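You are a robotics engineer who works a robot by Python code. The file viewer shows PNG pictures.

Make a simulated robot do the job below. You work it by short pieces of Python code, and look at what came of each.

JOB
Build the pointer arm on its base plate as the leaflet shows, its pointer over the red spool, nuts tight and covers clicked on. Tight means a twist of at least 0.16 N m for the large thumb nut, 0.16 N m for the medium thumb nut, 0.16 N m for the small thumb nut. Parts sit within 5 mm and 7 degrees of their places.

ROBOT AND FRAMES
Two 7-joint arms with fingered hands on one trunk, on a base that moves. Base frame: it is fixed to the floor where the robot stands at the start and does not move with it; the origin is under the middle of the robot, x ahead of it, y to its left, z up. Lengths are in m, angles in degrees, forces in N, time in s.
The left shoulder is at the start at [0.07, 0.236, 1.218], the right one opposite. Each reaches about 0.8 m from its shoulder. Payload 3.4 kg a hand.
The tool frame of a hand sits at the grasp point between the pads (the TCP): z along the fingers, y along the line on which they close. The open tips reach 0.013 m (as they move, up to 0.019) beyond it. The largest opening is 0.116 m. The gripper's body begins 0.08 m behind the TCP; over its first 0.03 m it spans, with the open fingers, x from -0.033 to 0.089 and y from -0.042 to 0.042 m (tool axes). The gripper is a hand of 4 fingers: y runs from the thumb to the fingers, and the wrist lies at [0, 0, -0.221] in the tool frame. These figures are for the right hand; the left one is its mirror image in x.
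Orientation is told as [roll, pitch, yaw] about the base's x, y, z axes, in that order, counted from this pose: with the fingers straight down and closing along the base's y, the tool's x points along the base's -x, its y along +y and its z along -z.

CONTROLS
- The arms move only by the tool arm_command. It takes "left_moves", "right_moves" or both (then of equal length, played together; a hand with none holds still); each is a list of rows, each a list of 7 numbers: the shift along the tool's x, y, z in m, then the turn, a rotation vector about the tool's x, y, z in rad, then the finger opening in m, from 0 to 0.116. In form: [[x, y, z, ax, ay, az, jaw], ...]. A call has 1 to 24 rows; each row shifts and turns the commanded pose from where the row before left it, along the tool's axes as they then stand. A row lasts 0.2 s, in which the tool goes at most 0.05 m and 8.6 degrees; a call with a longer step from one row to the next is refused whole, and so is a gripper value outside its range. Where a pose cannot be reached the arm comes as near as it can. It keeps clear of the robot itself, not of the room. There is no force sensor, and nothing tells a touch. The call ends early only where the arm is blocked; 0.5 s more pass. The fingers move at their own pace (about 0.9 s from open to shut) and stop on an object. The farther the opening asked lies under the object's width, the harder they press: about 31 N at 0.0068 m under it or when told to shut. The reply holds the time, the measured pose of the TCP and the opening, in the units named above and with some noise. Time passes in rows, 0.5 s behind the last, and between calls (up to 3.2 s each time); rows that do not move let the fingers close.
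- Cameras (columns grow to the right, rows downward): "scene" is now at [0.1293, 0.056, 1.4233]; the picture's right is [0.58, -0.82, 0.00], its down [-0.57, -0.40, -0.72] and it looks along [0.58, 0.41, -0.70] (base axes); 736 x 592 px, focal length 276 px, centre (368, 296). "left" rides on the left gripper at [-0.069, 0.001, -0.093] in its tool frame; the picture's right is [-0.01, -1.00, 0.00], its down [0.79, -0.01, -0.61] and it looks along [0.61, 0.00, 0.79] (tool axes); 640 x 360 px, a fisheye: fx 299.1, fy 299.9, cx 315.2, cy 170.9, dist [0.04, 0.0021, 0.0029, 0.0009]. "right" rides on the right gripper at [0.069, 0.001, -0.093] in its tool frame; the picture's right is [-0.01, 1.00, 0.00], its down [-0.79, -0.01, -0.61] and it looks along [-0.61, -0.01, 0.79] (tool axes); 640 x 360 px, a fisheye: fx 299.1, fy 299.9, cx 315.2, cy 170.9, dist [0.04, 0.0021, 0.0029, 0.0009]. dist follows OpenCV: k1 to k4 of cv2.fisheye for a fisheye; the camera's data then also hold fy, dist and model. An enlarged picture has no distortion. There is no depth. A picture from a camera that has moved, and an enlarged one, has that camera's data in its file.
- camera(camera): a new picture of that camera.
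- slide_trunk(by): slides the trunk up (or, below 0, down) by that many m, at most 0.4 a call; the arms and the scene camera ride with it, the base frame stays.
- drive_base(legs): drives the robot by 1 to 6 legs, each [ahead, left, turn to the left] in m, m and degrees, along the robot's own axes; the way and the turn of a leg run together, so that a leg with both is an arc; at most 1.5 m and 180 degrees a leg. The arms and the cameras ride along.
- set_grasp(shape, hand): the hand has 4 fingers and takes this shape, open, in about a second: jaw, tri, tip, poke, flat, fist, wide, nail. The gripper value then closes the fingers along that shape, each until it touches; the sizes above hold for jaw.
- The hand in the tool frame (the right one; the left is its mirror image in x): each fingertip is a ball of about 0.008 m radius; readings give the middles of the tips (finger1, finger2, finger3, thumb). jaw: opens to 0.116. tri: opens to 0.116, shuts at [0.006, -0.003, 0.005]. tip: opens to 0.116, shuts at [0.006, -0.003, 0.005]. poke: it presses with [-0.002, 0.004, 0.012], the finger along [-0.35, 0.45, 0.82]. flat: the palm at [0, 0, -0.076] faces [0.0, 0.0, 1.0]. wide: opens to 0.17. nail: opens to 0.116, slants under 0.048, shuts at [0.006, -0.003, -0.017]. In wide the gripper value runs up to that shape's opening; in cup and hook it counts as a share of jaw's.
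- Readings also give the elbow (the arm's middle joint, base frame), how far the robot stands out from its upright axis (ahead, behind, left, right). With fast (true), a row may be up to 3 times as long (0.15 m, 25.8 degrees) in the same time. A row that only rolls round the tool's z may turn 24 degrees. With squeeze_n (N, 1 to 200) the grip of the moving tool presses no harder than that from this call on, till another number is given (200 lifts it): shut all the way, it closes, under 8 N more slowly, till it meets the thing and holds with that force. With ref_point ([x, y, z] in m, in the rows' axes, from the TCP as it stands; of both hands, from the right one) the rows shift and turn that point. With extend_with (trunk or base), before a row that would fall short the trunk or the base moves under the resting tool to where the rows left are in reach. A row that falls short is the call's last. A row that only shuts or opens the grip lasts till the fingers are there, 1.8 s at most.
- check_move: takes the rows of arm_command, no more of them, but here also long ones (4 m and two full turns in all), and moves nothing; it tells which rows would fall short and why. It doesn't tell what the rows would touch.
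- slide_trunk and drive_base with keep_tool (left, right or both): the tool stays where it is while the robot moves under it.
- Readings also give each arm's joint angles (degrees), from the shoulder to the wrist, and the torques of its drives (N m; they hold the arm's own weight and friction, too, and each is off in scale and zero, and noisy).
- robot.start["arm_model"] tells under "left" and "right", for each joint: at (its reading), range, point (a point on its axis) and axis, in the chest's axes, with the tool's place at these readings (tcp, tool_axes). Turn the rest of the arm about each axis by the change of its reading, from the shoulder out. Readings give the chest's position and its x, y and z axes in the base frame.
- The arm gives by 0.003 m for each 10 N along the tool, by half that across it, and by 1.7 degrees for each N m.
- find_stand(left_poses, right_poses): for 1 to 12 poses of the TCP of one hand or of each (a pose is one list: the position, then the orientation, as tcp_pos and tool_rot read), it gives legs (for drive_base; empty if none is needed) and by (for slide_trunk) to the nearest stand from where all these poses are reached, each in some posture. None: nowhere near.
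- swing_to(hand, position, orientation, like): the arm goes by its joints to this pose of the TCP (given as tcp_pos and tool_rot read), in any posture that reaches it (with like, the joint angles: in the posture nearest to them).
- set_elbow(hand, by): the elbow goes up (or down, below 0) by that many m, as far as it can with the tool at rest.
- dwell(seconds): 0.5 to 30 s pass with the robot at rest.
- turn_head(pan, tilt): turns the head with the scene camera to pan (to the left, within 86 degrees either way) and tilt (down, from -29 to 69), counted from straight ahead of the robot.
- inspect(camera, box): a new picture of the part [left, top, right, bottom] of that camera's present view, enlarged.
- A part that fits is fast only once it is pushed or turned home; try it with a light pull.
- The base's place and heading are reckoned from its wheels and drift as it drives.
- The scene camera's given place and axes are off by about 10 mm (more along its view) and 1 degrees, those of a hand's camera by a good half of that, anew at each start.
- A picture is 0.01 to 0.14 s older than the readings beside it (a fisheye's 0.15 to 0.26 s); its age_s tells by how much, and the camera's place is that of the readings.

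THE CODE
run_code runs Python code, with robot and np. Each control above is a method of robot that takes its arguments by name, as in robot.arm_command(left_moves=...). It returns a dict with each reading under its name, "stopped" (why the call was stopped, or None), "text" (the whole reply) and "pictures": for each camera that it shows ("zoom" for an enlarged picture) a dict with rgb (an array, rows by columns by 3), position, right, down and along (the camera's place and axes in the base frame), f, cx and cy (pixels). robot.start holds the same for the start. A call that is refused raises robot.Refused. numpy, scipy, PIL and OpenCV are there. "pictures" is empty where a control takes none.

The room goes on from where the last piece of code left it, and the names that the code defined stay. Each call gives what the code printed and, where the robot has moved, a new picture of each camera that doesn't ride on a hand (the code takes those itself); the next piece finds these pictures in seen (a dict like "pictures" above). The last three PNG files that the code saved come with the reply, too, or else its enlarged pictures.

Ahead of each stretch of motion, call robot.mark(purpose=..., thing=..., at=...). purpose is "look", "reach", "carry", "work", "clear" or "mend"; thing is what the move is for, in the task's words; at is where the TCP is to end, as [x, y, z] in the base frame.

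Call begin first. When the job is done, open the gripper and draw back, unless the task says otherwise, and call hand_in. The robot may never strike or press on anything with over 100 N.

Request:
begin()

```text
The code runs in /workdir/runs/start0.
time: 0.0
left_tcp_pos: [0.4068, 0.4259, 1.2069]
left_tool_rot: [0.0, -0.1, -0.1]
left_opening: 0.1161
left_shape: jaw
left_fingertips: [[-0.0195, 0.0661, 0.0043], [0.0188, 0.066, 0.0051], [0.0194, -0.0657, 0.0056], [-0.0187, -0.0661, 0.0054]]
left_joint angles: [-5.3, 120.4, 20.0, 93.6, 121.5, -100.0, 103.3]
left_joint torques: [7.06, 9.12, 4.97, -2.76, 0.0, -0.04, -0.08]
left_elbow: [0.1097, 0.467, 1.3614]
right_tcp_pos: [0.4066, 0.0639, 1.2395]
right_tool_rot: [-0.1, 0.1, 0.0]
right_opening: 0.1161
right_shape: jaw
right_fingertips: [[0.0186, 0.0656, 0.0045], [-0.0192, 0.0658, 0.0049], [-0.0192, -0.066, 0.0047], [0.0194, -0.0661, 0.0047]]
right_joint angles: [111.1, -2.1, -69.2, 68.9, 104.1, -115.2, -12.0]
right_joint torques: [11.17, 1.45, 5.22, -1.09, 0.15, 0.03, -0.02]
right_elbow: [0.3223, -0.1991, 1.327]
trunk travel left (down, up): [-0.725, 0.215]
robot x, y, heading: [-0.0017, -0.0011, -0.1]
stands out: [0.503, 0.263, 0.539, 0.293]
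chest position: [0.0039, 0.002, 1.2183]
chest axes: [[1.0, 0.0, -0.0024], [0.0, 1.0, -0.0017], [0.0024, 0.0017, 1.0]]
head pan, tilt: [35.2, 44.1]
at 0 s; pictures: scene
```

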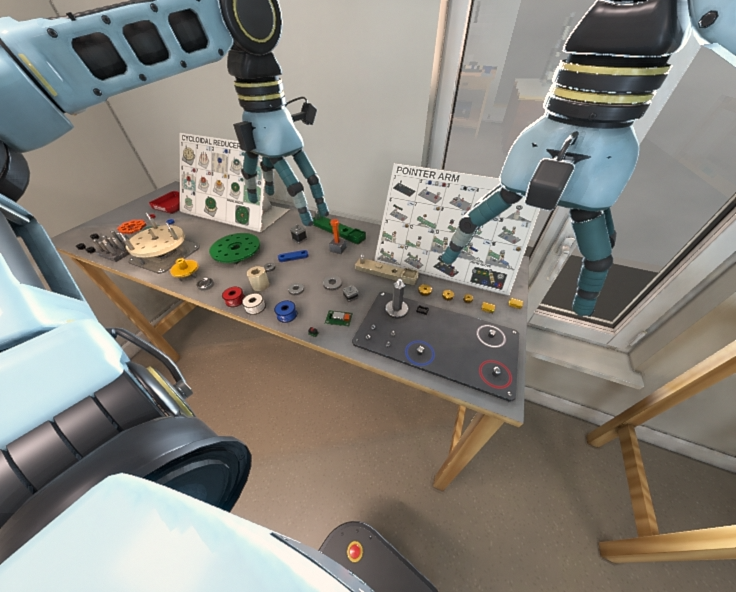

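```python
from PIL import Image
print(robot.start.keys())
print(robot.start['arm_model'])
def save(p,name):
    Image.fromarray(p['rgb']).save(name)
r=robot.inspect(camera='scene',box=[370,155,550,300]); p=r['pictures']['zoom']; save(p,'a.png'); print(r['text']); print({k:v for k,v in p.items() if k!='rgb'}, p['rgb'].shape)
r=robot.inspect(camera='scene',box=[340,245,540,410]); save(r['pictures']['zoom'],'b.png')
r=robot.inspect(camera='scene',box=[180,200,380,350]); save(r['pictures']['zoom'],'c.png')
```

```text
dict_keys(['stopped', 'text', 'time', 'left_tcp_pos', 'left_tool_rot', 'left_opening', 'left_shape', 'left_fingertips', 'left_joint angles', 'left_joint torques', 'left_elbow', 'right_tcp_pos', 'right_tool_rot', 'right_opening', 'right_shape', 'right_fingertips', 'right_joint angles', 'right_joint torques', 'right_elbow', 'trunk travel left (down, up)', 'robot x, y, heading', 'stands out', 'chest position', 'chest axes', 'head pan, tilt', 'pictures', 'arm_model'])
{'left': {'at': [-5.25, 120.37, 19.96, 93.61, 121.51, -100.01, 103.27], 'range': [[-66.0, 170.0], [-23.0, 147.0], [-147.0, 147.0], [2.0, 144.0], [-164.0, 164.0], [-115.0, 115.0], [-172.0, 172.0]], 'point': [[0.0671, 0.1671, 0.0005], [0.0671, 0.234, 0.0007], [0.0708, 0.3047, 0.0421], [0.107, 0.4647, 0.1448], [0.203, 0.467, 0.1768], [0.4007, 0.4202, 0.2134], [0.4009, 0.4204, 0.1584]], 'axis': [[0.0, -1.0, -0.0017], [0.996, 0.0002, -0.0892], [-0.0451, -0.8619, -0.5051], [0.2678, 0.4767, -0.8373], [-0.9577, 0.2269, -0.1771], [-0.2299, -0.9732, -0.0034], [-0.0041, -0.0025, 1.0]], 'slides': [False, False, False, False, False, False, False], 'tcp': [0.4016, 0.4208, -0.008], 'tool_axes': [[-1.0, 0.0004, -0.0041], [0.0004, 1.0, 0.0025], [0.0041, 0.0025, -1.0]]}, 'right': {'at': [111.09, -2.07, -69.24, 68.91,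 104.06, -115.2, -11.96], 'range': [[-66.0, 170.0], [-23.0, 147.0], [-147.0, 147.0], [2.0, 144.0], [-164.0, 164.0], [-115.0, 115.0], [-172.0, 172.0]], 'point': [[0.0671, -0.1713, 0.0], [0.0671, -0.2382, -0.0002], [0.1435, -0.2353, 0.0295], [0.3173, -0.2017, 0.108], [0.3619, -0.1245, 0.156], [0.4003, 0.0579, 0.2444], [0.4005, 0.0581, 0.1894]], 'axis': [[0.0, -1.0, -0.0017], [0.3621, 0.0016, -0.9321], [0.9315, 0.0355, 0.3619], [-0.3267, -0.3557, 0.8756], [0.186, 0.8842, 0.4286], [0.9783, -0.2074, 0.0032], [0.0038, 0.0024, -1.0]], 'slides': [False, False, False, False, False, False, False], 'tcp': [0.4011, 0.0585, 0.023], 'tool_axes': [[-1.0, 0.0001, -0.0038], [0.0001, 1.0, 0.0024], [0.0038, 0.0024, -1.0]]}}
4.08 times; it has an f, cx and cy of its own
{'position': array([0.1293, 0.056 , 1.4233]), 'right': array([ 0.5768, -0.8169,  0.    ]), 'down': array([-0.5702, -0.4027, -0.716 ]), 'along': array([ 0.5849,  0.413 , -0.6981]), 'f': 1128.1, 'cx': -7.6, 'cy': 575.7, 'age_s': 0.095} (592, 736, 3)
at 0 s; pictures: a.png, b.png, c.png
```

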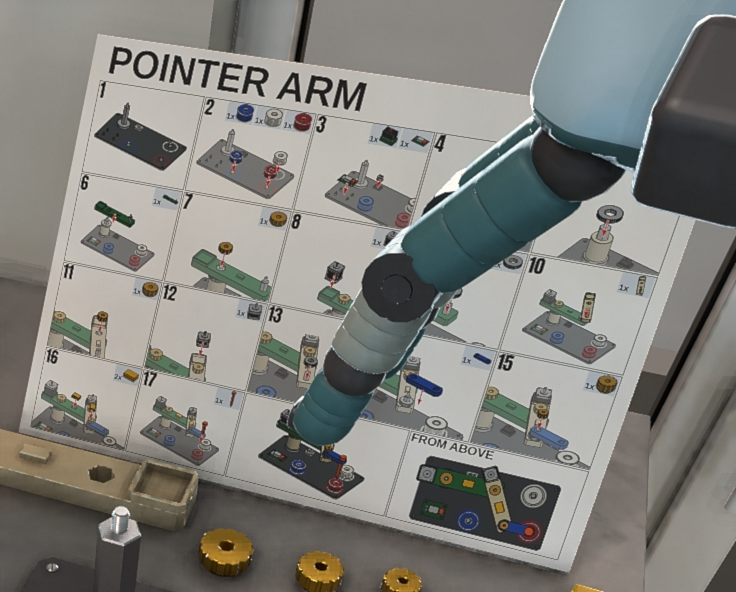

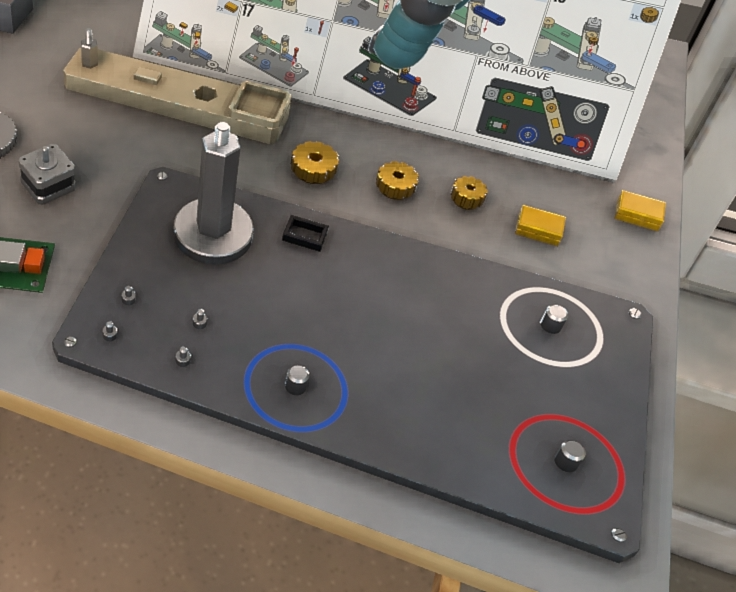

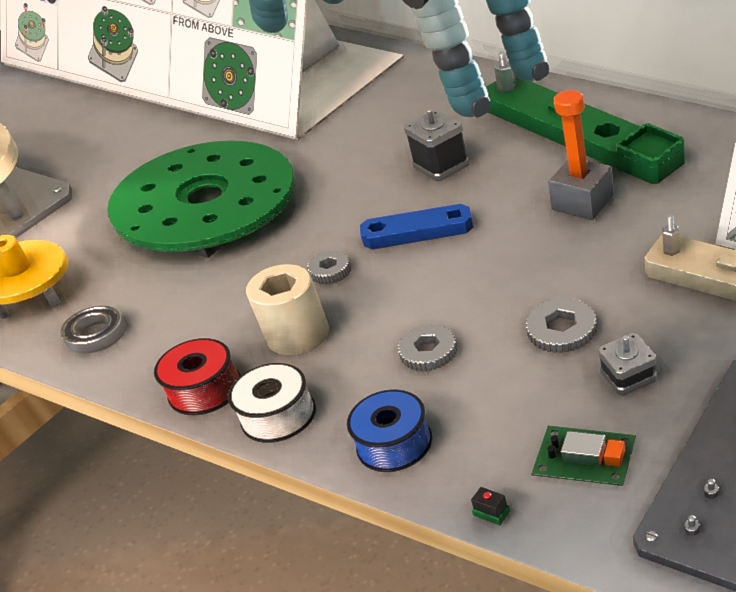

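```python
for c in ['left','right']:
    r=robot.camera(camera=c); p=r['pictures'][c]; save(p,c+'.png'); print({k:v for k,v in p.items() if k!='rgb'}); print(r['text'])
```

```text
{'position': array([0.4765, 0.4256, 1.3001]), 'right': array([ 0.0097, -1.    ,  0.    ]), 'down': array([-0.7948, -0.0078,  0.6067]), 'along': array([-0.6067, -0.006 , -0.7949]), 'f': 299.1, 'cx': 315.2, 'cy': 170.9, 'fy': 299.9, 'dist': array([0.04  , 0.0021, 0.0029, 0.0009]), 'model': 'fisheye', 'age_s': 0.241}
taken
{'position': array([0.3371, 0.0647, 1.3318]), 'right': array([ 0.0091,  1.    , -0.0018]), 'down': array([ 0.7957, -0.0062,  0.6056]), 'along': array([ 0.6056, -0.007 , -0.7958]), 'f': 299.1, 'cx': 315.2, 'cy': 170.9, 'fy': 299.9, 'dist': array([0.04  , 0.0021, 0.0029, 0.0009]), 'model': 'fisheye', 'age_s': 0.195}
taken
at 0 s; pictures: left.png, right.png
```

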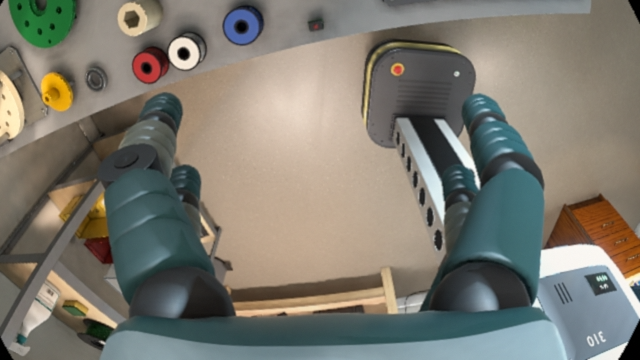

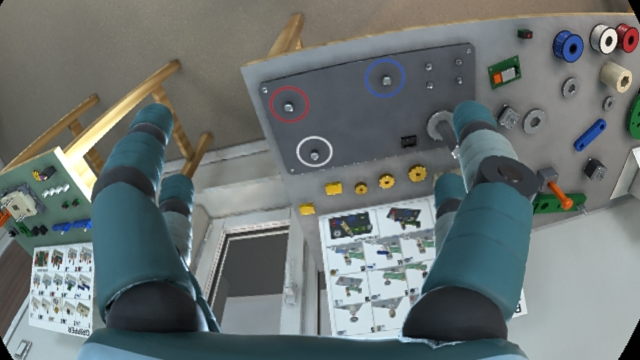

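```python
import cv2, json, pickle
from scipy.spatial.transform import Rotation as Rot
np.set_printoptions(precision=4, suppress=True, linewidth=160)
def ray(p,u,v):
    x=(u-p['cx'])/p['f']; y=(v-p['cy'])/p.get('fy',p['f'])
    if p.get('model')=='fisheye':
        rd=np.hypot(x,y); k=p['dist']; th=rd
        for i in range(20):
            f=th*(1+k[0]*th**2+k[1]*th**4+k[2]*th**6+k[3]*th**8)-rd
            df=1+3*k[0]*th**2+5*k[1]*th**4+7*k[2]*th**6+9*k[3]*th**8
            th-=f/df
        s=np.sin(th)/max(rd,1e-9); d=np.array([x*s,y*s,np.cos(th)])
    else:
        d=np.array([x,y,1.]); d/=np.linalg.norm(d)
    w=d[0]*np.array(p['right'])+d[1]*np.array(p['down'])+d[2]*np.array(p['along'])
    return np.array(p['position']), w/np.linalg.norm(w)
def proj(p,X):
    d=np.array(X)-p['position']; x,y,z=d@p['right'],d@p['down'],d@p['along']
    if p.get('model')=='fisheye':
        r=np.hypot(x,y); th=np.arctan2(r,z); k=p['dist']
        rd=th*(1+k[0]*th**2+k[1]*th**4+k[2]*th**6+k[3]*th**8)
        return np.array([p['cx']+p['f']*rd*x/max(r,1e-9), p['cy']+p['fy']*rd*y/max(r,1e-9)])
    return np.array([p['cx']+p['f']*x/z, p['cy']+p.get('fy',p['f'])*y/z])
def onz(p,u,v,z):
    o,d=ray(p,u,v); return o+d*(z-o[2])/d[2]
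def tri(*obs):
    A=np.zeros((3,3)); b=np.zeros(3); R=[]
    for p,u,v in obs:
        o,d=ray(p,u,v); M=np.eye(3)-np.outer(d,d); A+=M; b+=M@o; R.append((o,M))
    X=np.linalg.solve(A,b)
    return X,[round(float(np.linalg.norm(M@(X-o))),4) for o,M in R]
def zoom(cam,box,name=None):
    p=robot.inspect(camera=cam,box=[int(b) for b in box])['pictures']['zoom']
    if name: save(p,name)
    return p
def cam(c,name=None):
    p=robot.camera(camera=c)['pictures'][c]
    if name: save(p,name)
    return p
S0=cam('scene'); R0=cam('right'); L0=cam('left')
z1=zoom('scene',[378,170,468,242],'a.png')
z2=zoom('scene',[372,218,462,290],'b.png')
z3=zoom('scene',[440,225,530,297],'c.png')
```

```text
at 0 s; pictures: a.png, b.png, c.png
```

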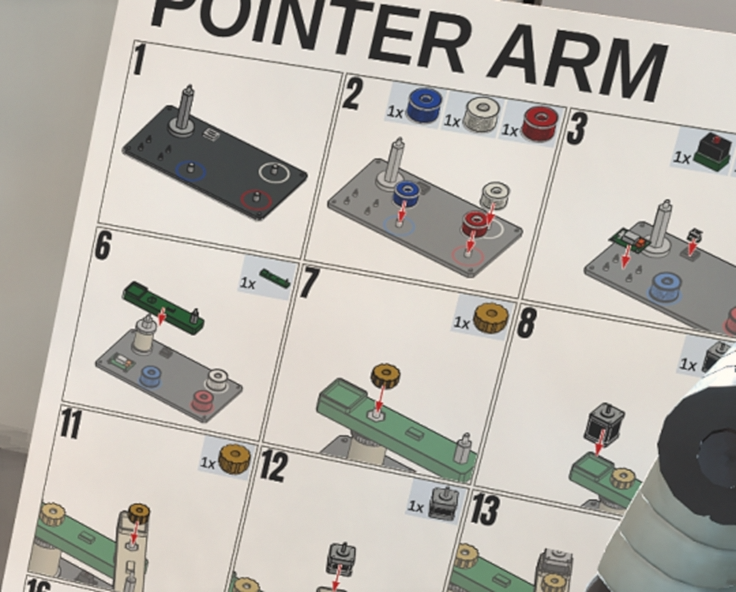

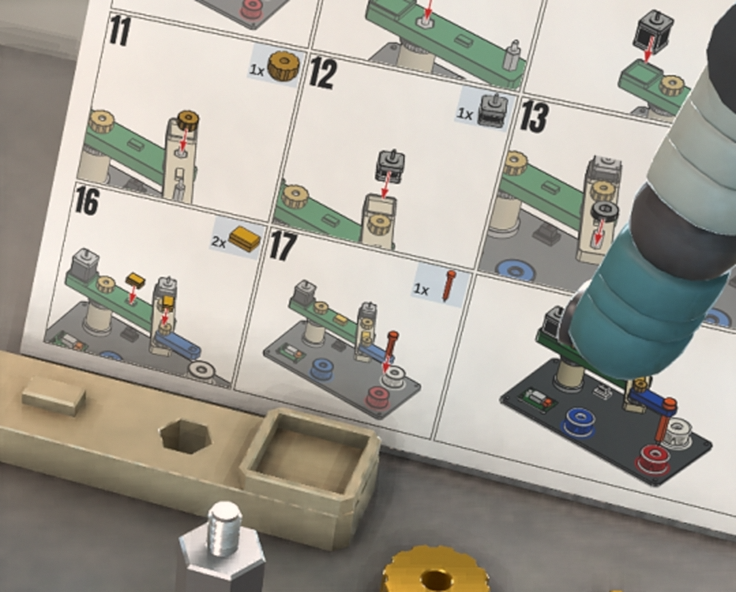

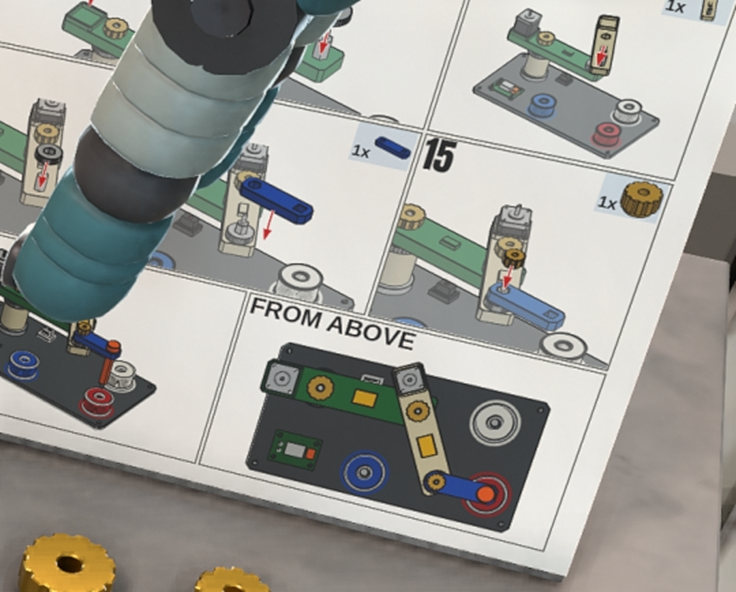

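```python
zr1=zoom('right',[310,190,460,340],'a.png')
zr2=zoom('right',[250,30,490,220],'b.png')
zr3=zoom('right',[470,10,640,230],'c.png')
for z in (zr1,zr2,zr3): print({k:v for k,v in z.items() if k!='rgb'}, z['rgb'].shape)
```

```text
{'position': array([0.3371, 0.0647, 1.3318]), 'right': array([ 0.0091,  1.    , -0.0018]), 'down': array([ 0.7957, -0.0062,  0.6056]), 'along': array([ 0.6056, -0.007 , -0.7958]), 'f': 1047.9, 'cx': 26.3, 'cy': -67.1, 'age_s': 0.195} (640, 640, 3)
{'position': array([0.3371, 0.0647, 1.3318]), 'right': array([ 0.0091,  1.    , -0.0018]), 'down': array([ 0.7957, -0.0062,  0.6056]), 'along': array([ 0.6056, -0.007 , -0.7958]), 'f': 681.8, 'cx': 161.3, 'cy': 449.6, 'age_s': 0.195} (640, 640, 3)
{'position': array([0.3371, 0.0647, 1.3318]), 'right': array([ 0.0091,  1.    , -0.0018]), 'down': array([ 0.7957, -0.0062,  0.6056]), 'along': array([ 0.6056, -0.007 , -0.7958]), 'f': 260.7, 'cx': 80.9, 'cy': 558.8, 'age_s': 0.195} (640, 640, 3)
at 0 s; pictures: a.png, b.png, c.png
```

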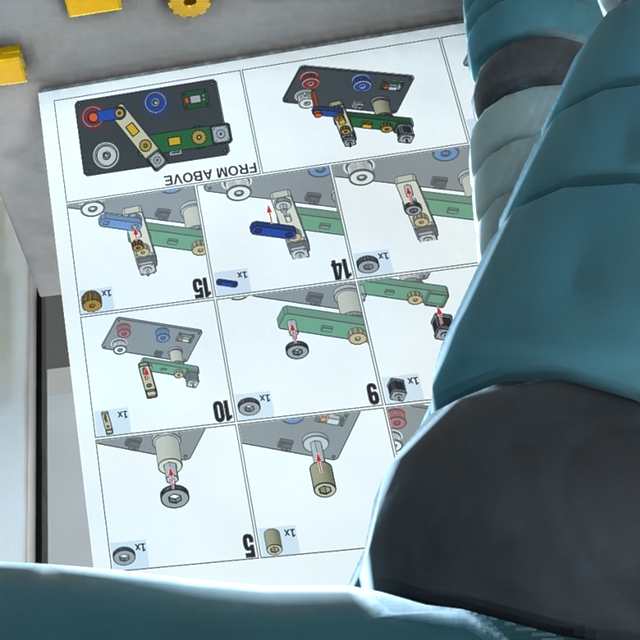

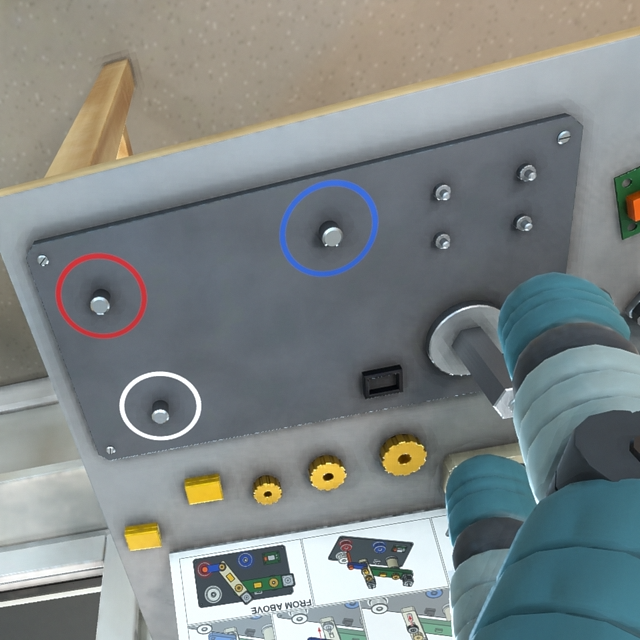

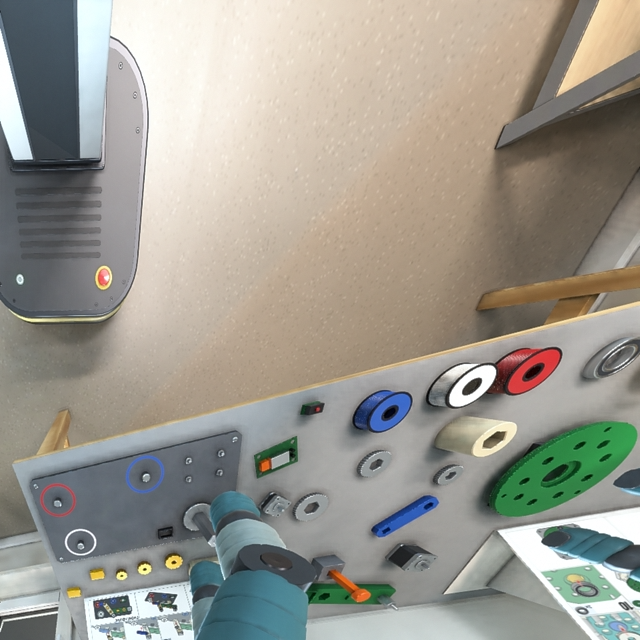

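```python
def rot180(p,name): Image.fromarray(p['rgb'][::-1,::-1]).save(name)
a=zoom('right',[320,265,410,335]); rot180(a,'a.png')
b=zoom('right',[320,205,410,275]); rot180(b,'b.png')
c=zoom('right',[360,205,440,285]); rot180(c,'c.png')
```

```text
at 0 s; pictures: a.png, b.png, c.png
```

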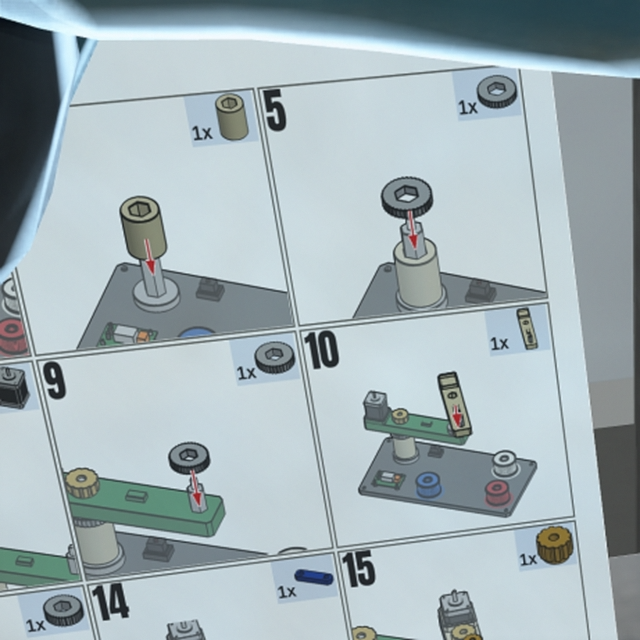

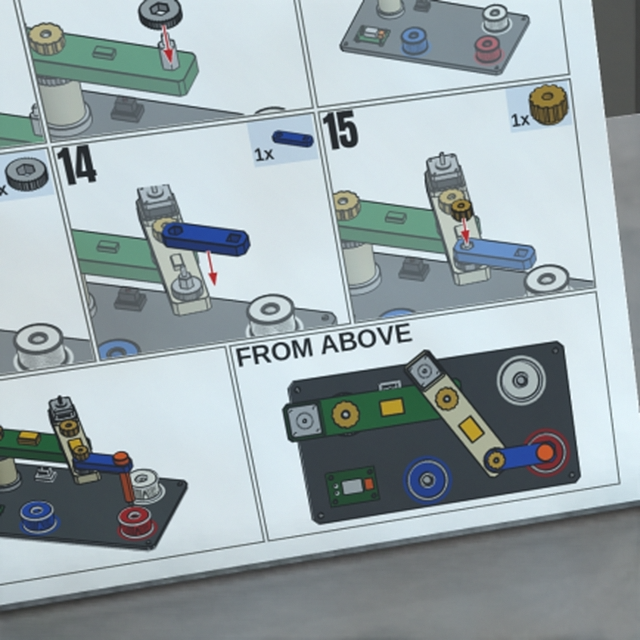

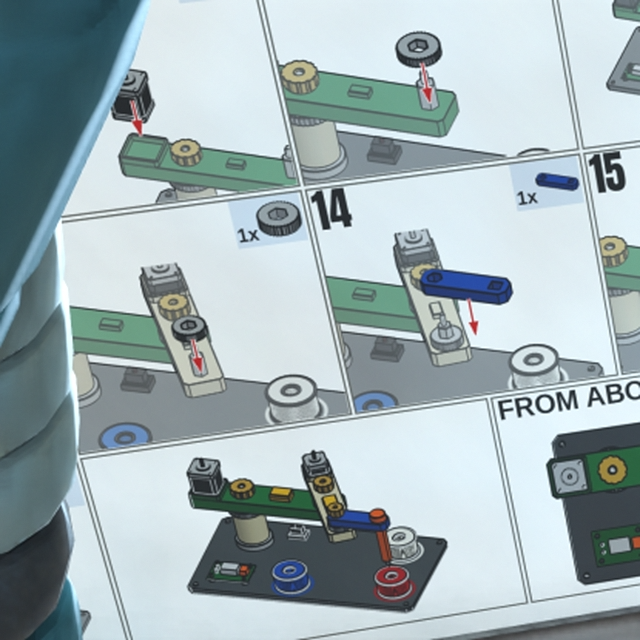

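```python
sb=zoom('scene',[340,245,540,410]); sc=zoom('scene',[180,200,380,350])
pts={'scrFL':((69,342),(563,137)),'scrFR':((618,535),(42,261)),'scrBR':((635,313),(111,450)),
'pegB':((298,374),(331,237)),'pegR':((572,451),(99,304)),'pegW':((556,313),(160,413)),
'nutL':((316,156),(404,459)),'nutM':((398,175),(328,477)),'nutS':((470,187),(268,493))}
for k,(a,b) in pts.items():
    print(k,tri((sb,*a),(zr2,*b)))
```

```text
scrFL (array([0.4392, 0.3077, 0.8866]), [0.0005, 0.0005])
scrFR (array([ 0.5217, -0.026 ,  0.8708]), [0.0043, 0.0043])
scrBR (array([0.665 , 0.0146, 0.9021]), [0.0064, 0.0064])
pegB (array([0.4934, 0.1695, 0.9031]), [0.0013, 0.0013])
pegR (array([0.5426, 0.0148, 0.8958]), [0.0042, 0.0042])
pegW (array([0.6136, 0.0559, 0.9249]), [0.0046, 0.0046])
nutL (array([0.6496, 0.24  , 0.9338]), [0.0008, 0.0008])
nutM (array([0.6649, 0.1844, 0.9349]), [0.0023, 0.0023])
nutS (array([0.6726, 0.1377, 0.9439]), [0.0034, 0.0034])
at 0 s; pictures: 019_zoom.png, 020_zoom.png
```

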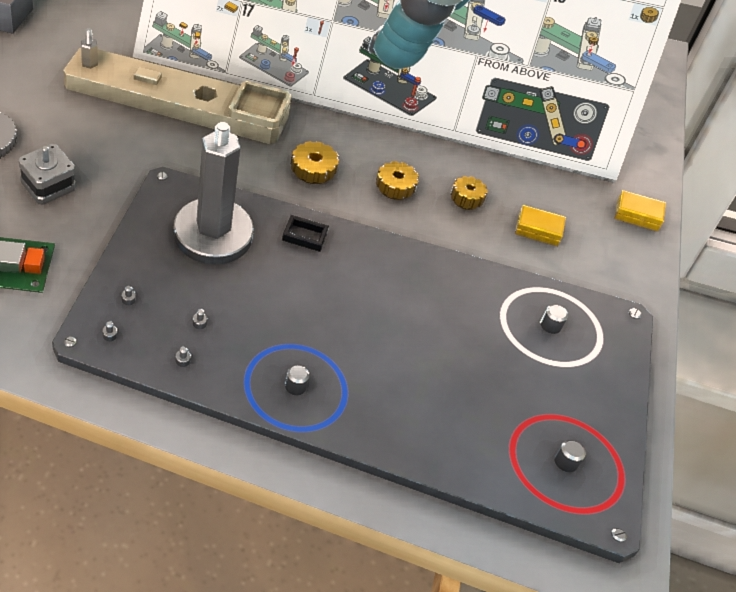

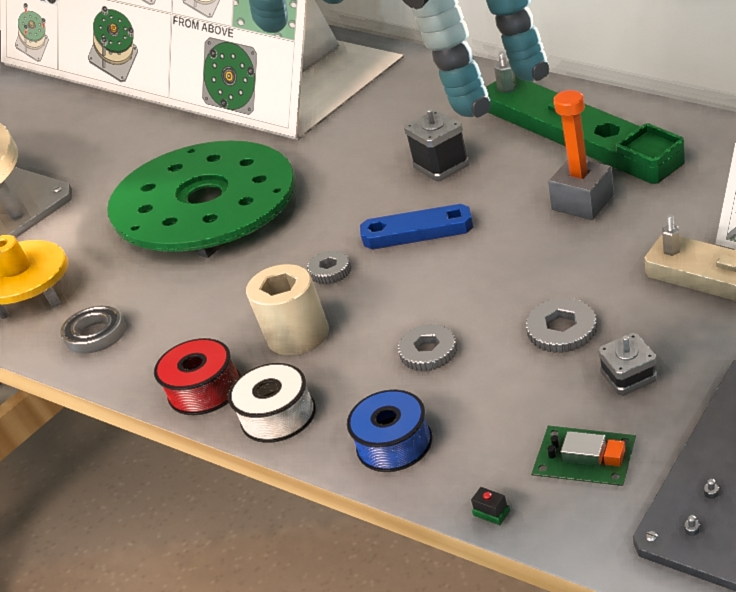

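```python
zl1=zoom('left',[110,0,340,100],'a.png')
zr4=zoom('right',[500,15,640,130],'b.png')
print(zl1['f'],zl1['cx'],zl1['cy'],zr4['f'],zr4['cx'],zr4['cy'])
zl2=zoom('left',[290,0,600,60],'c.png')
```

```text
645.0 580.5 638.7 321.6 -49.9 689.6
at 0 s; pictures: a.png, b.png, c.png
```

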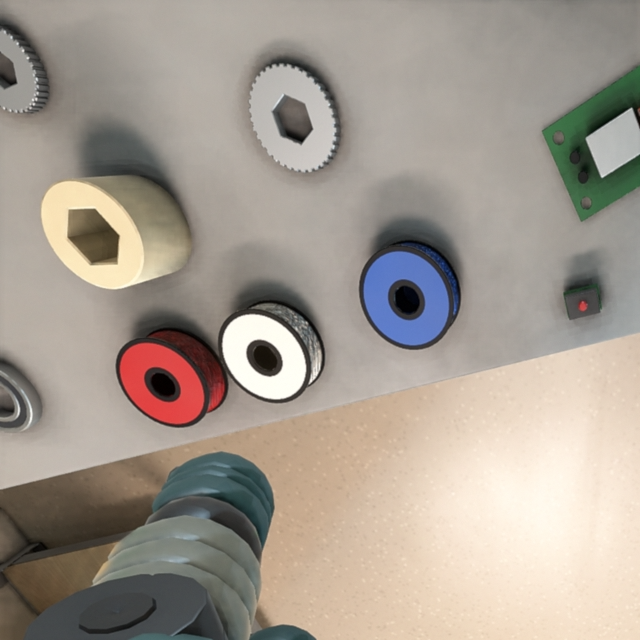

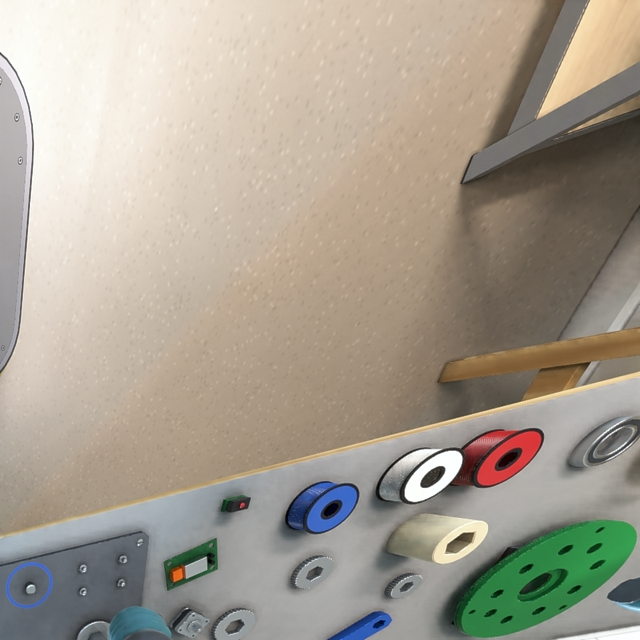

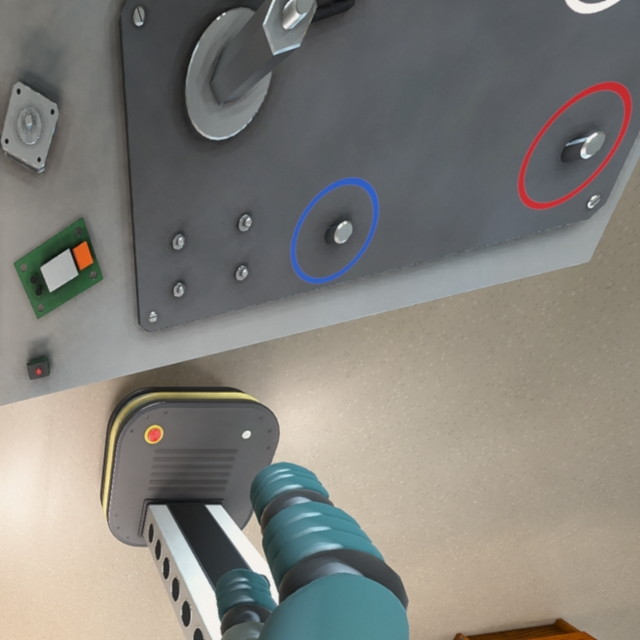

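```python
obs={
'spB':[(sc,386,415),(zl1,406,299),(zr4,332,508)],
'spW':[(sc,267,387),(zl1,264,357),(zr4,432,477)],
'spR':[(sc,192,361),(zl1,162,384),(zr4,508,458)],
'sleeve':[(sc,279,285),(zl1,93,236),(zr4,461,543)],
'gearM':[(sc,427,343),(zl1,292,118),(zr4,315,574)],
'btn':[(sc,487,495),(zl1,583,305),(zr4,243,505)],
'scrFL':[(sb,69,342),(zr2,563,137),(zl2,153,316)],
'scrFR':[(sb,618,535),(zr2,42,261),(zl2,594,202)],
'pegB':[(sb,298,374),(zr2,331,237),(zl2,343,232)],
'pegR':[(sb,572,451),(zr2,99,304),(zl2,592,144)],
'scrBL':[(sb,162,176),(zl2,139,16)],
}
for k,o in obs.items():
    print(k,tri(*o), tri(*o[1:])[0] if len(o)>2 else '')
```

```text
spB (array([0.4063, 0.5215, 0.8949]), [0.0043, 0.0019, 0.0053]) [0.404  0.5261 0.8865]
spW (array([0.3751, 0.6098, 0.8978]), [0.0035, 0.0015, 0.0047]) [0.3727 0.6155 0.8893]
spR (array([0.3591, 0.6746, 0.9001]), [0.0039, 0.0019, 0.0056]) [0.356  0.6832 0.8895]
sleeve (array([0.4382, 0.6638, 0.9272]), [0.003, 0.0016, 0.0041]) [0.437  0.671  0.9197]
gearM (array([0.4873, 0.569 , 0.8805]), [0.0044, 0.0028, 0.0034]) [0.4863 0.5744 0.8736]
btn (array([0.4024, 0.422 , 0.8821]), [0.0033, 0.0015, 0.0035]) [0.4007 0.4239 0.8776]
scrFL (array([0.4465, 0.3181, 0.8676]), [0.0038, 0.003, 0.0018]) [0.4451 0.3192 0.8637]
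scrFR (array([ 0.5275, -0.0275,  0.8586]), [0.0055, 0.0038, 0.0018]) [ 0.5258 -0.0239  0.8597]
pegB (array([0.5063, 0.1766, 0.8763]), [0.0055, 0.0029, 0.0029]) [0.5048 0.1781 0.8734]
pegR (array([0.5571, 0.0131, 0.871 ]), [0.0062, 0.0043, 0.002]) [0.5552 0.0159 0.8704]
scrBL (array([0.6158, 0.3559, 0.8712]), [0.0068, 0.0068])
at 0 s; pictures: none, as the robot has not moved
```

```python
ZT=0.857
hd=np.radians(13.3); U=np.array([np.cos(hd),np.sin(hd)]); V=np.array([-np.sin(hd),np.cos(hd)])
rough={'spB':(sc,386,415,.028),'spR':(sc,192,361,.028),'spW':(sc,267,387,.028),'gearL':(sc,561,320,.008),'gearS':(sc,329,264,.008),'gearM':(sc,427,343,.008),'blueHex':(sc,376,227,.012),'blueSq':(sc,455,214,.012),'motL':(sc,434,128,.035),'motS':(sc,627,352,.02),
'ptr':(sc,569,100,.09),'greenHex':(sc,607,130,.02),'greenStud':(sc,505,85,.02),'pcb':(sc,584,455,.004),'beigeHex':(sb,205,93,.018),'beigeStud':(sb,90,65,.018),
'nutL':(sb,316,156,.012),'nutM':(sb,398,175,.012),'nutS':(sb,470,187,.012),'cov1':(sb,541,220,.01),'cov2':(sb,641,207,.01),'post':(sb,214,228,.016),'sock':(sb,306,229,.014),'pegW':(sb,556,313,.02),'pegR':(sb,572,451,.02),'pegB':(sb,298,374,.02),
'edge1':(sc,0,365,0),'edge2':(sc,590,588,0),'edge3':(sb,430,570,0),'leafL':(sb,133,57,0),'leafR':(sb,618,179,0),'leaf2':(sc,299,136,0)}
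RP={}
for k,(p,u,v,h) in rough.items():
    X=onz(p,u,v,ZT+h); RP[k]=X; print(k,X,'uv',round(X[:2]@U,3),round(X[:2]@V,3))
AM=robot.start['arm_model']
def fk(side,q,full=False):
    m=AM[side]; T=np.eye(4); pts=[]
    for i in range(7):
        a=np.array(m['axis'][i]); a=a/np.linalg.norm(a); p=np.array(m['point'][i])
        pts.append((T[:3,:3]@p+T[:3,3], T[:3,:3]@a))
        R=Rot.from_rotvec(a*np.radians(q[i]-m['at'][i])).as_matrix()
        E=np.eye(4); E[:3,:3]=R; E[:3,3]=p-R@p; T=T@E
    P=T[:3,:3]@np.array(m['tcp'])+T[:3,3]; R=T[:3,:3]@np.array(m['tool_axes']).T
    return (P,R,pts) if full else (P,R)
print(fk('left',robot.start['left_joint angles']))
z=zoom('scene',[0,100,736,592],'a.png')
```

```text
spB [0.4164 0.5312 0.885 ] uv 0.527 0.421
spR [0.37   0.6958 0.885 ] uv 0.52 0.592
spW [0.385  0.6256 0.885 ] uv 0.519 0.52
gearL [0.5862 0.5117 0.865 ] uv 0.688 0.363
gearS [0.5251 0.7281 0.865 ] uv 0.679 0.588
gearM [0.5019 0.5821 0.865 ] uv 0.622 0.451
blueHex [0.5837 0.731  0.869 ] uv 0.736 0.577
blueSq [0.6401 0.6864 0.869 ] uv 0.781 0.521
motL [0.712  0.7814 0.892 ] uv 0.873 0.597
motS [0.5772 0.4347 0.877 ] uv 0.662 0.29
ptr [0.759  0.6399 0.947 ] uv 0.886 0.448
greenHex [0.8275 0.6549 0.877 ] uv 0.956 0.447
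greenStud [0.8362 0.8033 0.877 ] uv 0.999 0.589
pcb [0.485  0.4037 0.861 ] uv 0.565 0.281
beigeHex [0.7287 0.3773 0.875 ] uv 0.796 0.2
beigeStud [0.703  0.4829 0.875 ] uv 0.795 0.308
nutL [0.7178 0.2635 0.869 ] uv 0.759 0.091
nutM [0.7356 0.1991 0.869 ] uv 0.762 0.025
nutS [0.7557 0.1465 0.869 ] uv 0.769 -0.031
cov1 [0.7545 0.0887 0.867 ] uv 0.755 -0.087
cov2 [0.8137 0.0291 0.867 ] uv 0.799 -0.159
post [0.5961 0.2886 0.873 ] uv 0.646 0.144
sock [0.6373 0.2316 0.871 ] uv 0.673 0.079
pegW [0.6603 0.0508 0.877 ] uv 0.654 -0.102
pegR [0.558 0.009 0.877] uv 0.545 -0.12
pegB [0.5113 0.1738 0.877 ] uv 0.538 0.052
edge1 [0.2906 0.8512 0.857 ] uv 0.479 0.762
edge2 [0.4005 0.3292 0.857 ] uv 0.466 0.228
edge3 [0.4471 0.0513 0.857 ] uv 0.447 -0.053
leafL [0.7551 0.4711 0.857 ] uv 0.843 0.285
leafR [0.8485 0.0526 0.857 ] uv 0.838 -0.144
leaf2 [0.6574 0.9332 0.857 ] uv 0.854 0.757
(array([ 0.4017,  0.4207, -0.008 ]), array([[-1.    ,  0.0001,  0.0041],
       [ 0.0001,  1.    ,  0.0031],
       [-0.0041,  0.0031, -1.    ]]))
at 0 s; pictures: a.png
```

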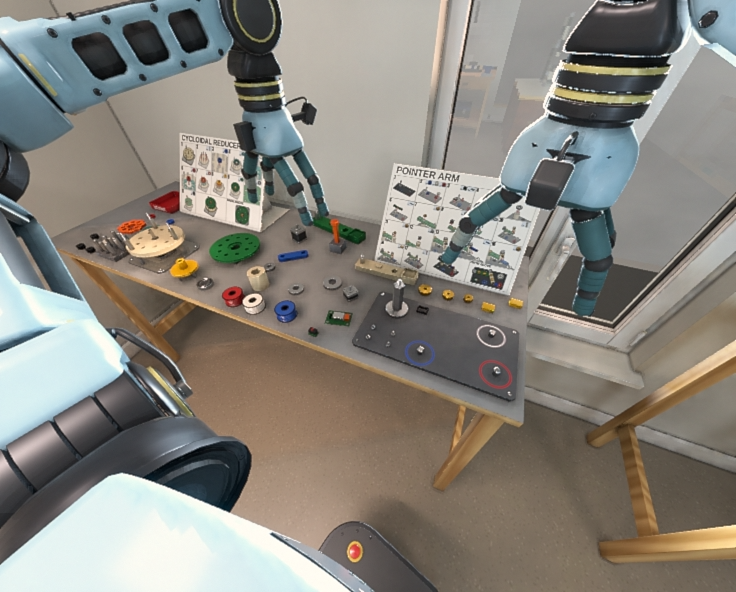

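```python
z=zoom('left',[350,30,640,360],'a.png')
z2=zoom('scene',[280,330,620,592],'b.png')
z3=zoom('scene',[40,200,300,400],'c.png')
print(onz(S0,350,521,0.2),onz(S0,438,488,0.0),onz(S0,178,360,0.0))
for uv in [(420,42),(365,75),(475,70),(370,140),(400,120),(440,120)]:
    print(uv,onz(L0,*uv,0.2),onz(L0,*uv,0.25))
```

```text
[0.2085 0.188  0.2   ] [ 0.5278 -0.0318  0.    ] [0.2219 1.5082 0.    ]
(420, 42) [0.2455 0.0312 0.2   ] [0.256  0.0492 0.25  ]
(365, 75) [0.1004 0.2307 0.2   ] [0.1175 0.2396 0.25  ]
(475, 70) [ 0.1576 -0.2271  0.2   ] [ 0.1721 -0.1975  0.25  ]
(370, 140) [-0.1925  0.181   0.2   ] [-0.1621  0.1921  0.25  ]
(400, 120) [-0.0904  0.0624  0.2   ] [-0.0647  0.0789  0.25  ]
(440, 120) [-0.0817 -0.1198  0.2   ] [-0.0563 -0.0951  0.25  ]
at 0 s; pictures: a.png, b.png, c.png
```

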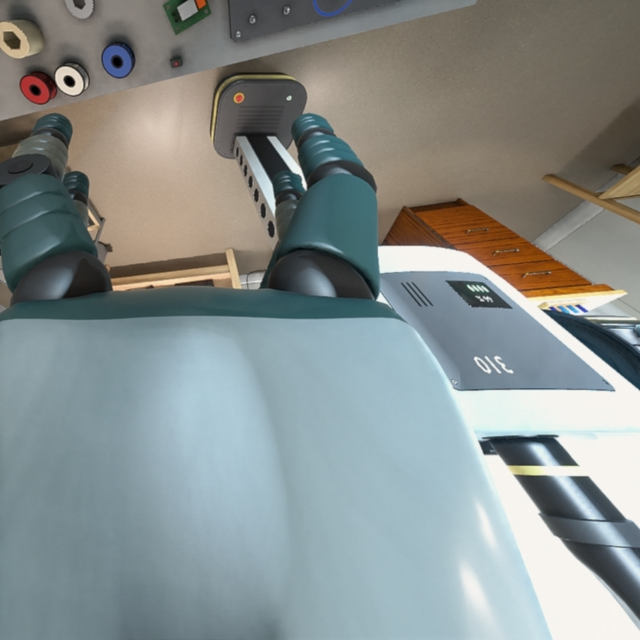

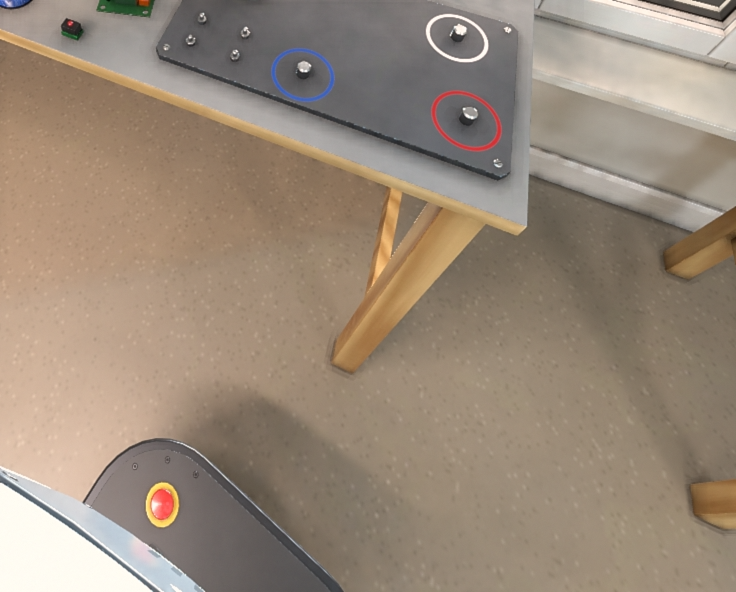

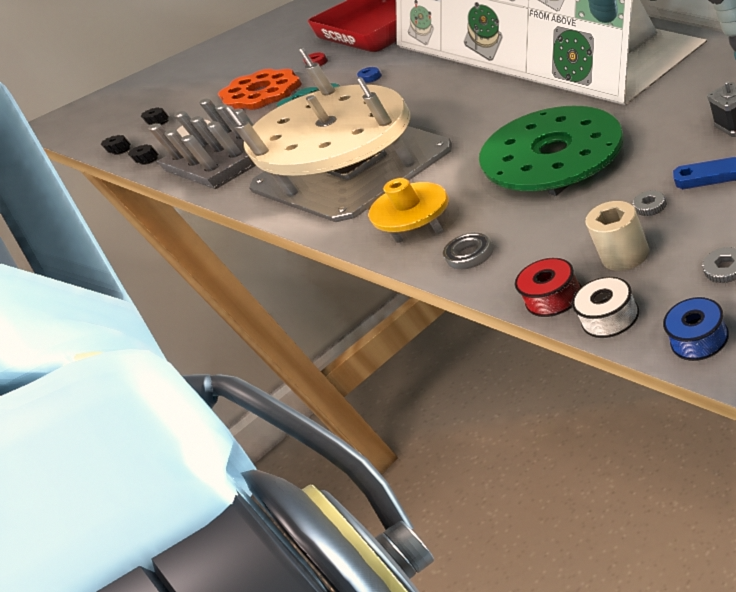

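```python
from scipy.optimize import least_squares
def Rc(p): 
    M=np.array([p['right'],p['down'],p['along']]).T
    u,s,vt=np.linalg.svd(M); return u@vt
def corr(p,c):
    R=Rc(p); q=dict(p); q['position']=np.array(p['position'])+R@c[:3]
    R2=R@Rot.from_rotvec(c[3:6]).as_matrix(); q['right'],q['down'],q['along']=R2.T
    return q
o2=dict(obs)
o2['pegW']=[(sb,556,313),(zr2,160,413)]; o2['scrBR']=[(sb,635,313),(zr2,111,450)]
o2['nutL']=[(sb,316,156),(zr2,404,459)]; o2['nutS']=[(sb,470,187),(zr2,268,493)]
o2['gearS']=[(sc,329,264),(zr4,406,586)]; o2['gearL']=[(sc,561,320),(zr4,235,626)]
o2['ptr']=[(sc,569,100),(zr3,361,596)]; o2['motL']=[(sc,434,128),(zr3,421,563)]
def which(p):
    for n,q in (('scene',S0),('left',L0),('right',R0)):
        if np.allclose(p['position'],q['position'],atol=1e-3): return n
names=list(o2); X0=np.array([tri(*o2[k])[0] for k in names])
def res(x):
    C={'scene':x[0:6],'left':x[6:12],'right':x[12:18]}; X=x[18:].reshape(-1,3); r=[]
    for k,P in zip(names,X):
        for p,u,v in o2[k]:
            r+=list((proj(corr(p,C[which(p)]),P)-[u,v])/1.5)
    for n,s in (('scene',1),('left',.55),('right',.55)):
        r+=list(C[n][:3]/(0.007*s))+list(C[n][3:]/(np.radians(0.7)*s))
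    Z=dict(zip(names,X[:,2]))
    for a,b in [('scrFL','scrFR'),('scrFL','scrBL'),('scrFL','scrBR'),('pegB','pegR'),('pegB','pegW'),('spB','spW'),('spB','spR')]: r.append((Z[a]-Z[b])/0.0003)
    return np.array(r)
s=least_squares(res,np.r_[np.zeros(18),X0.ravel()]); print(s.cost)
CAL={'scene':s.x[0:6],'left':s.x[6:12],'right':s.x[12:18]}
for n in CAL: print(n,CAL[n][:3]*1000,np.degrees(CAL[n][3:]))
for k,P in zip(names,s.x[18:].reshape(-1,3)): print(k,P)
```

```text
9.806241613127938
scene [6.4534 4.6421 5.0456] [-0.5303 -1.0769 -0.4087]
left [-1.4879  1.7367 -1.4637] [ 0.0624 -0.2628  0.232 ]
right [ 0.0405 -0.6548 -0.3145] [ 0.0862 -0.4083 -0.1839]
spB [0.404  0.5307 0.8766]
spW [0.3716 0.6243 0.8766]
spR [0.355  0.6942 0.8766]
sleeve [0.4377 0.6852 0.9023]
gearM [0.4881 0.5827 0.8569]
btn [0.3995 0.426  0.8669]
scrFL [0.4443 0.3189 0.8558]
scrFR [ 0.5244 -0.0281  0.8558]
pegB [0.5044 0.1756 0.8682]
pegR [0.5541 0.0125 0.8681]
scrBL [0.6155 0.3589 0.8558]
pegW [0.6519 0.056  0.8682]
scrBR [0.6977 0.0116 0.8558]
nutL [0.7017 0.2663 0.8645]
nutS [0.7393 0.1518 0.8655]
gearS [0.5073 0.7261 0.8583]
gearL [0.5692 0.5096 0.8605]
ptr [0.7198 0.6211 0.954 ]
motL [0.6764 0.7616 0.8984]
at 0 s; pictures: none, as the robot has not moved
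```

```python
ZT=0.848
for k,(p,u,v,h) in rough.items():
    X=onz(corr(p,CAL['scene']),u,v,ZT+h); RP[k]=X; print(k,X,'uv',round(X[:2]@U,3),round(X[:2]@V,3))
RD=np.diag([-1.,1,-1])
def Rrpy(rpy): return Rot.from_euler('xyz',rpy,degrees=True).as_matrix()@RD
def rpyR(R): return Rot.from_matrix(R@RD.T).as_euler('xyz',degrees=True)
P=lambda k,z,yaw:[float(RP[k][0]),float(RP[k][1]),z,0,0,yaw]
for poses in ([P('spR',.865,13),P('pegR',.87,13),P('pegW',.87,13)],
              [P('spR',.865,13),P('pegR',.87,13),P('pegW',.87,13),P('motL',.87,13),P('greenHex',.86,100),P('pegR',1.05,13)],
              [P('motL',.87,13),P('greenHex',.86,100),P('post',1.0,100)]):
    r=robot.find_stand(left_poses=poses); print(r['text'])
```

```text
spB [0.4047 0.5313 0.876 ] uv 0.516 0.424
spR [0.3556 0.6958 0.876 ] uv 0.506 0.595
spW [0.3719 0.6255 0.876 ] uv 0.506 0.523
gearL [0.5727 0.5133 0.856 ] uv 0.675 0.368
gearS [0.5087 0.7288 0.856 ] uv 0.663 0.592
gearM [0.4883 0.5829 0.856 ] uv 0.609 0.455
blueHex [0.5665 0.7318 0.86  ] uv 0.72 0.582
blueSq [0.6228 0.6876 0.86  ] uv 0.764 0.526
motL [0.692  0.7821 0.883 ] uv 0.853 0.602
motS [0.5653 0.4365 0.868 ] uv 0.651 0.295
ptr [0.7404 0.6411 0.938 ] uv 0.868 0.454
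greenHex [0.8069 0.6571 0.868 ] uv 0.936 0.454
greenStud [0.8129 0.8043 0.868 ] uv 0.976 0.596
pcb [0.4746 0.4047 0.852 ] uv 0.555 0.285
beigeHex [0.7151 0.3811 0.866 ] uv 0.784 0.206
beigeStud [0.6881 0.4856 0.866 ] uv 0.781 0.314
nutL [0.7063 0.268  0.86  ] uv 0.749 0.098
nutM [0.7248 0.2044 0.86  ] uv 0.752 0.032
nutS [0.7454 0.1527 0.86  ] uv 0.761 -0.023
cov1 [0.7451 0.0953 0.858 ] uv 0.747 -0.079
cov2 [0.8039 0.0375 0.858 ] uv 0.791 -0.148
post [0.5864 0.2913 0.864 ] uv 0.638 0.149
sock [0.6279 0.2353 0.862 ] uv 0.665 0.085
pegW [0.6536 0.0561 0.868 ] uv 0.649 -0.096
pegR [0.5538 0.0126 0.868 ] uv 0.542 -0.115
pegB [0.5048 0.1758 0.868 ] uv 0.532 0.055
edge1 [0.2733 0.8514 0.848 ] uv 0.462 0.766
edge2 [0.3922 0.3294 0.848 ] uv 0.457 0.23
edge3 [0.4433 0.0527 0.848 ] uv 0.444 -0.051
leafL [0.7393 0.4745 0.848 ] uv 0.829 0.292
leafR [0.8374 0.0613 0.848 ] uv 0.829 -0.133
leaf2 [0.6355 0.9336 0.848 ] uv 0.833 0.762
legs: [[0.225, 0.075, 0.0]]
by: 0.0
legs: [[0.3, 0.225, 0.0], [0.0, 0.0, -30.0]]
by: 0.0
legs: [[0.3, 0.3, 0.0]]
by: -0.1
at 0 s; pictures: scene
```

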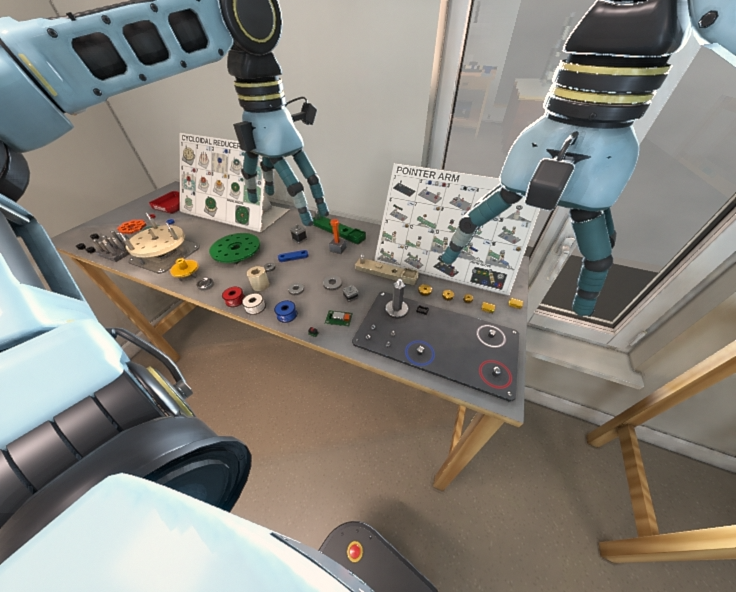

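```python
for e in [2,10,20,30,45,60,90,120,144]:
    q=list(AM['left']['at']); q[3]=e; P_,R_,pts=fk('left',q,True)
    print(e,np.linalg.norm(pts[5][0]-pts[1][0]))
for s_ in ('left','right'):
    P_,R_,pts=fk(s_,[0,0,0,0,0,0,0],True); print(s_,P_,R_.T); 
    for a in pts: print('  ',a[0],a[1])
```

```text
2 0.5778492782208089
10 0.5797450180594204
20 0.5781536401069745
30 0.5721740643115149
45 0.5550863434558663
60 0.5285312908694966
90 0.44901373091919283
120 0.3391392051956708
144 0.23458093984992257
left [ 0.069   0.2355 -0.7976] [[-0.0002  1.      0.0018]
 [ 1.      0.0002  0.0024]
 [ 0.0024  0.0018 -1.    ]]
   [0.0671 0.1671 0.0005] [ 0.     -1.     -0.0017]
   [0.0671 0.234  0.0007] [1.     0.     0.0023]
   [ 0.0673  0.2341 -0.0813] [-0.0023 -0.0018  1.    ]
   [ 0.0964  0.2345 -0.2727] [ 0.0002 -1.     -0.0018]
   [ 0.068   0.2346 -0.3698] [-0.0023 -0.0018  1.    ]
   [ 0.0685  0.2351 -0.5762] [ 0.0002 -1.     -0.0018]
   [ 0.0686  0.2352 -0.6312] [-0.0024 -0.0018  1.    ]
right [ 0.0691 -0.2369 -0.7984] [[ 0.      1.      0.0016]
 [ 1.     -0.      0.0025]
 [ 0.0025  0.0016 -1.    ]]
   [ 0.0671 -0.1713  0.    ] [ 0.     -1.     -0.0017]
   [ 0.067  -0.2382 -0.0001] [-1.      0.     -0.0024]
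   [ 0.0672 -0.2381 -0.0821] [ 0.0024  0.0017 -1.    ]
   [ 0.0964 -0.2378 -0.2735] [ 0.     -1.     -0.0016]
   [ 0.068  -0.2376 -0.3707] [ 0.0025  0.0016 -1.    ]
   [ 0.0685 -0.2373 -0.577 ] [-0.0001 -1.     -0.0016]
   [ 0.0687 -0.2372 -0.632 ] [ 0.0025  0.0016 -1.    ]
at 0 s; pictures: none, as the robot has not moved
```

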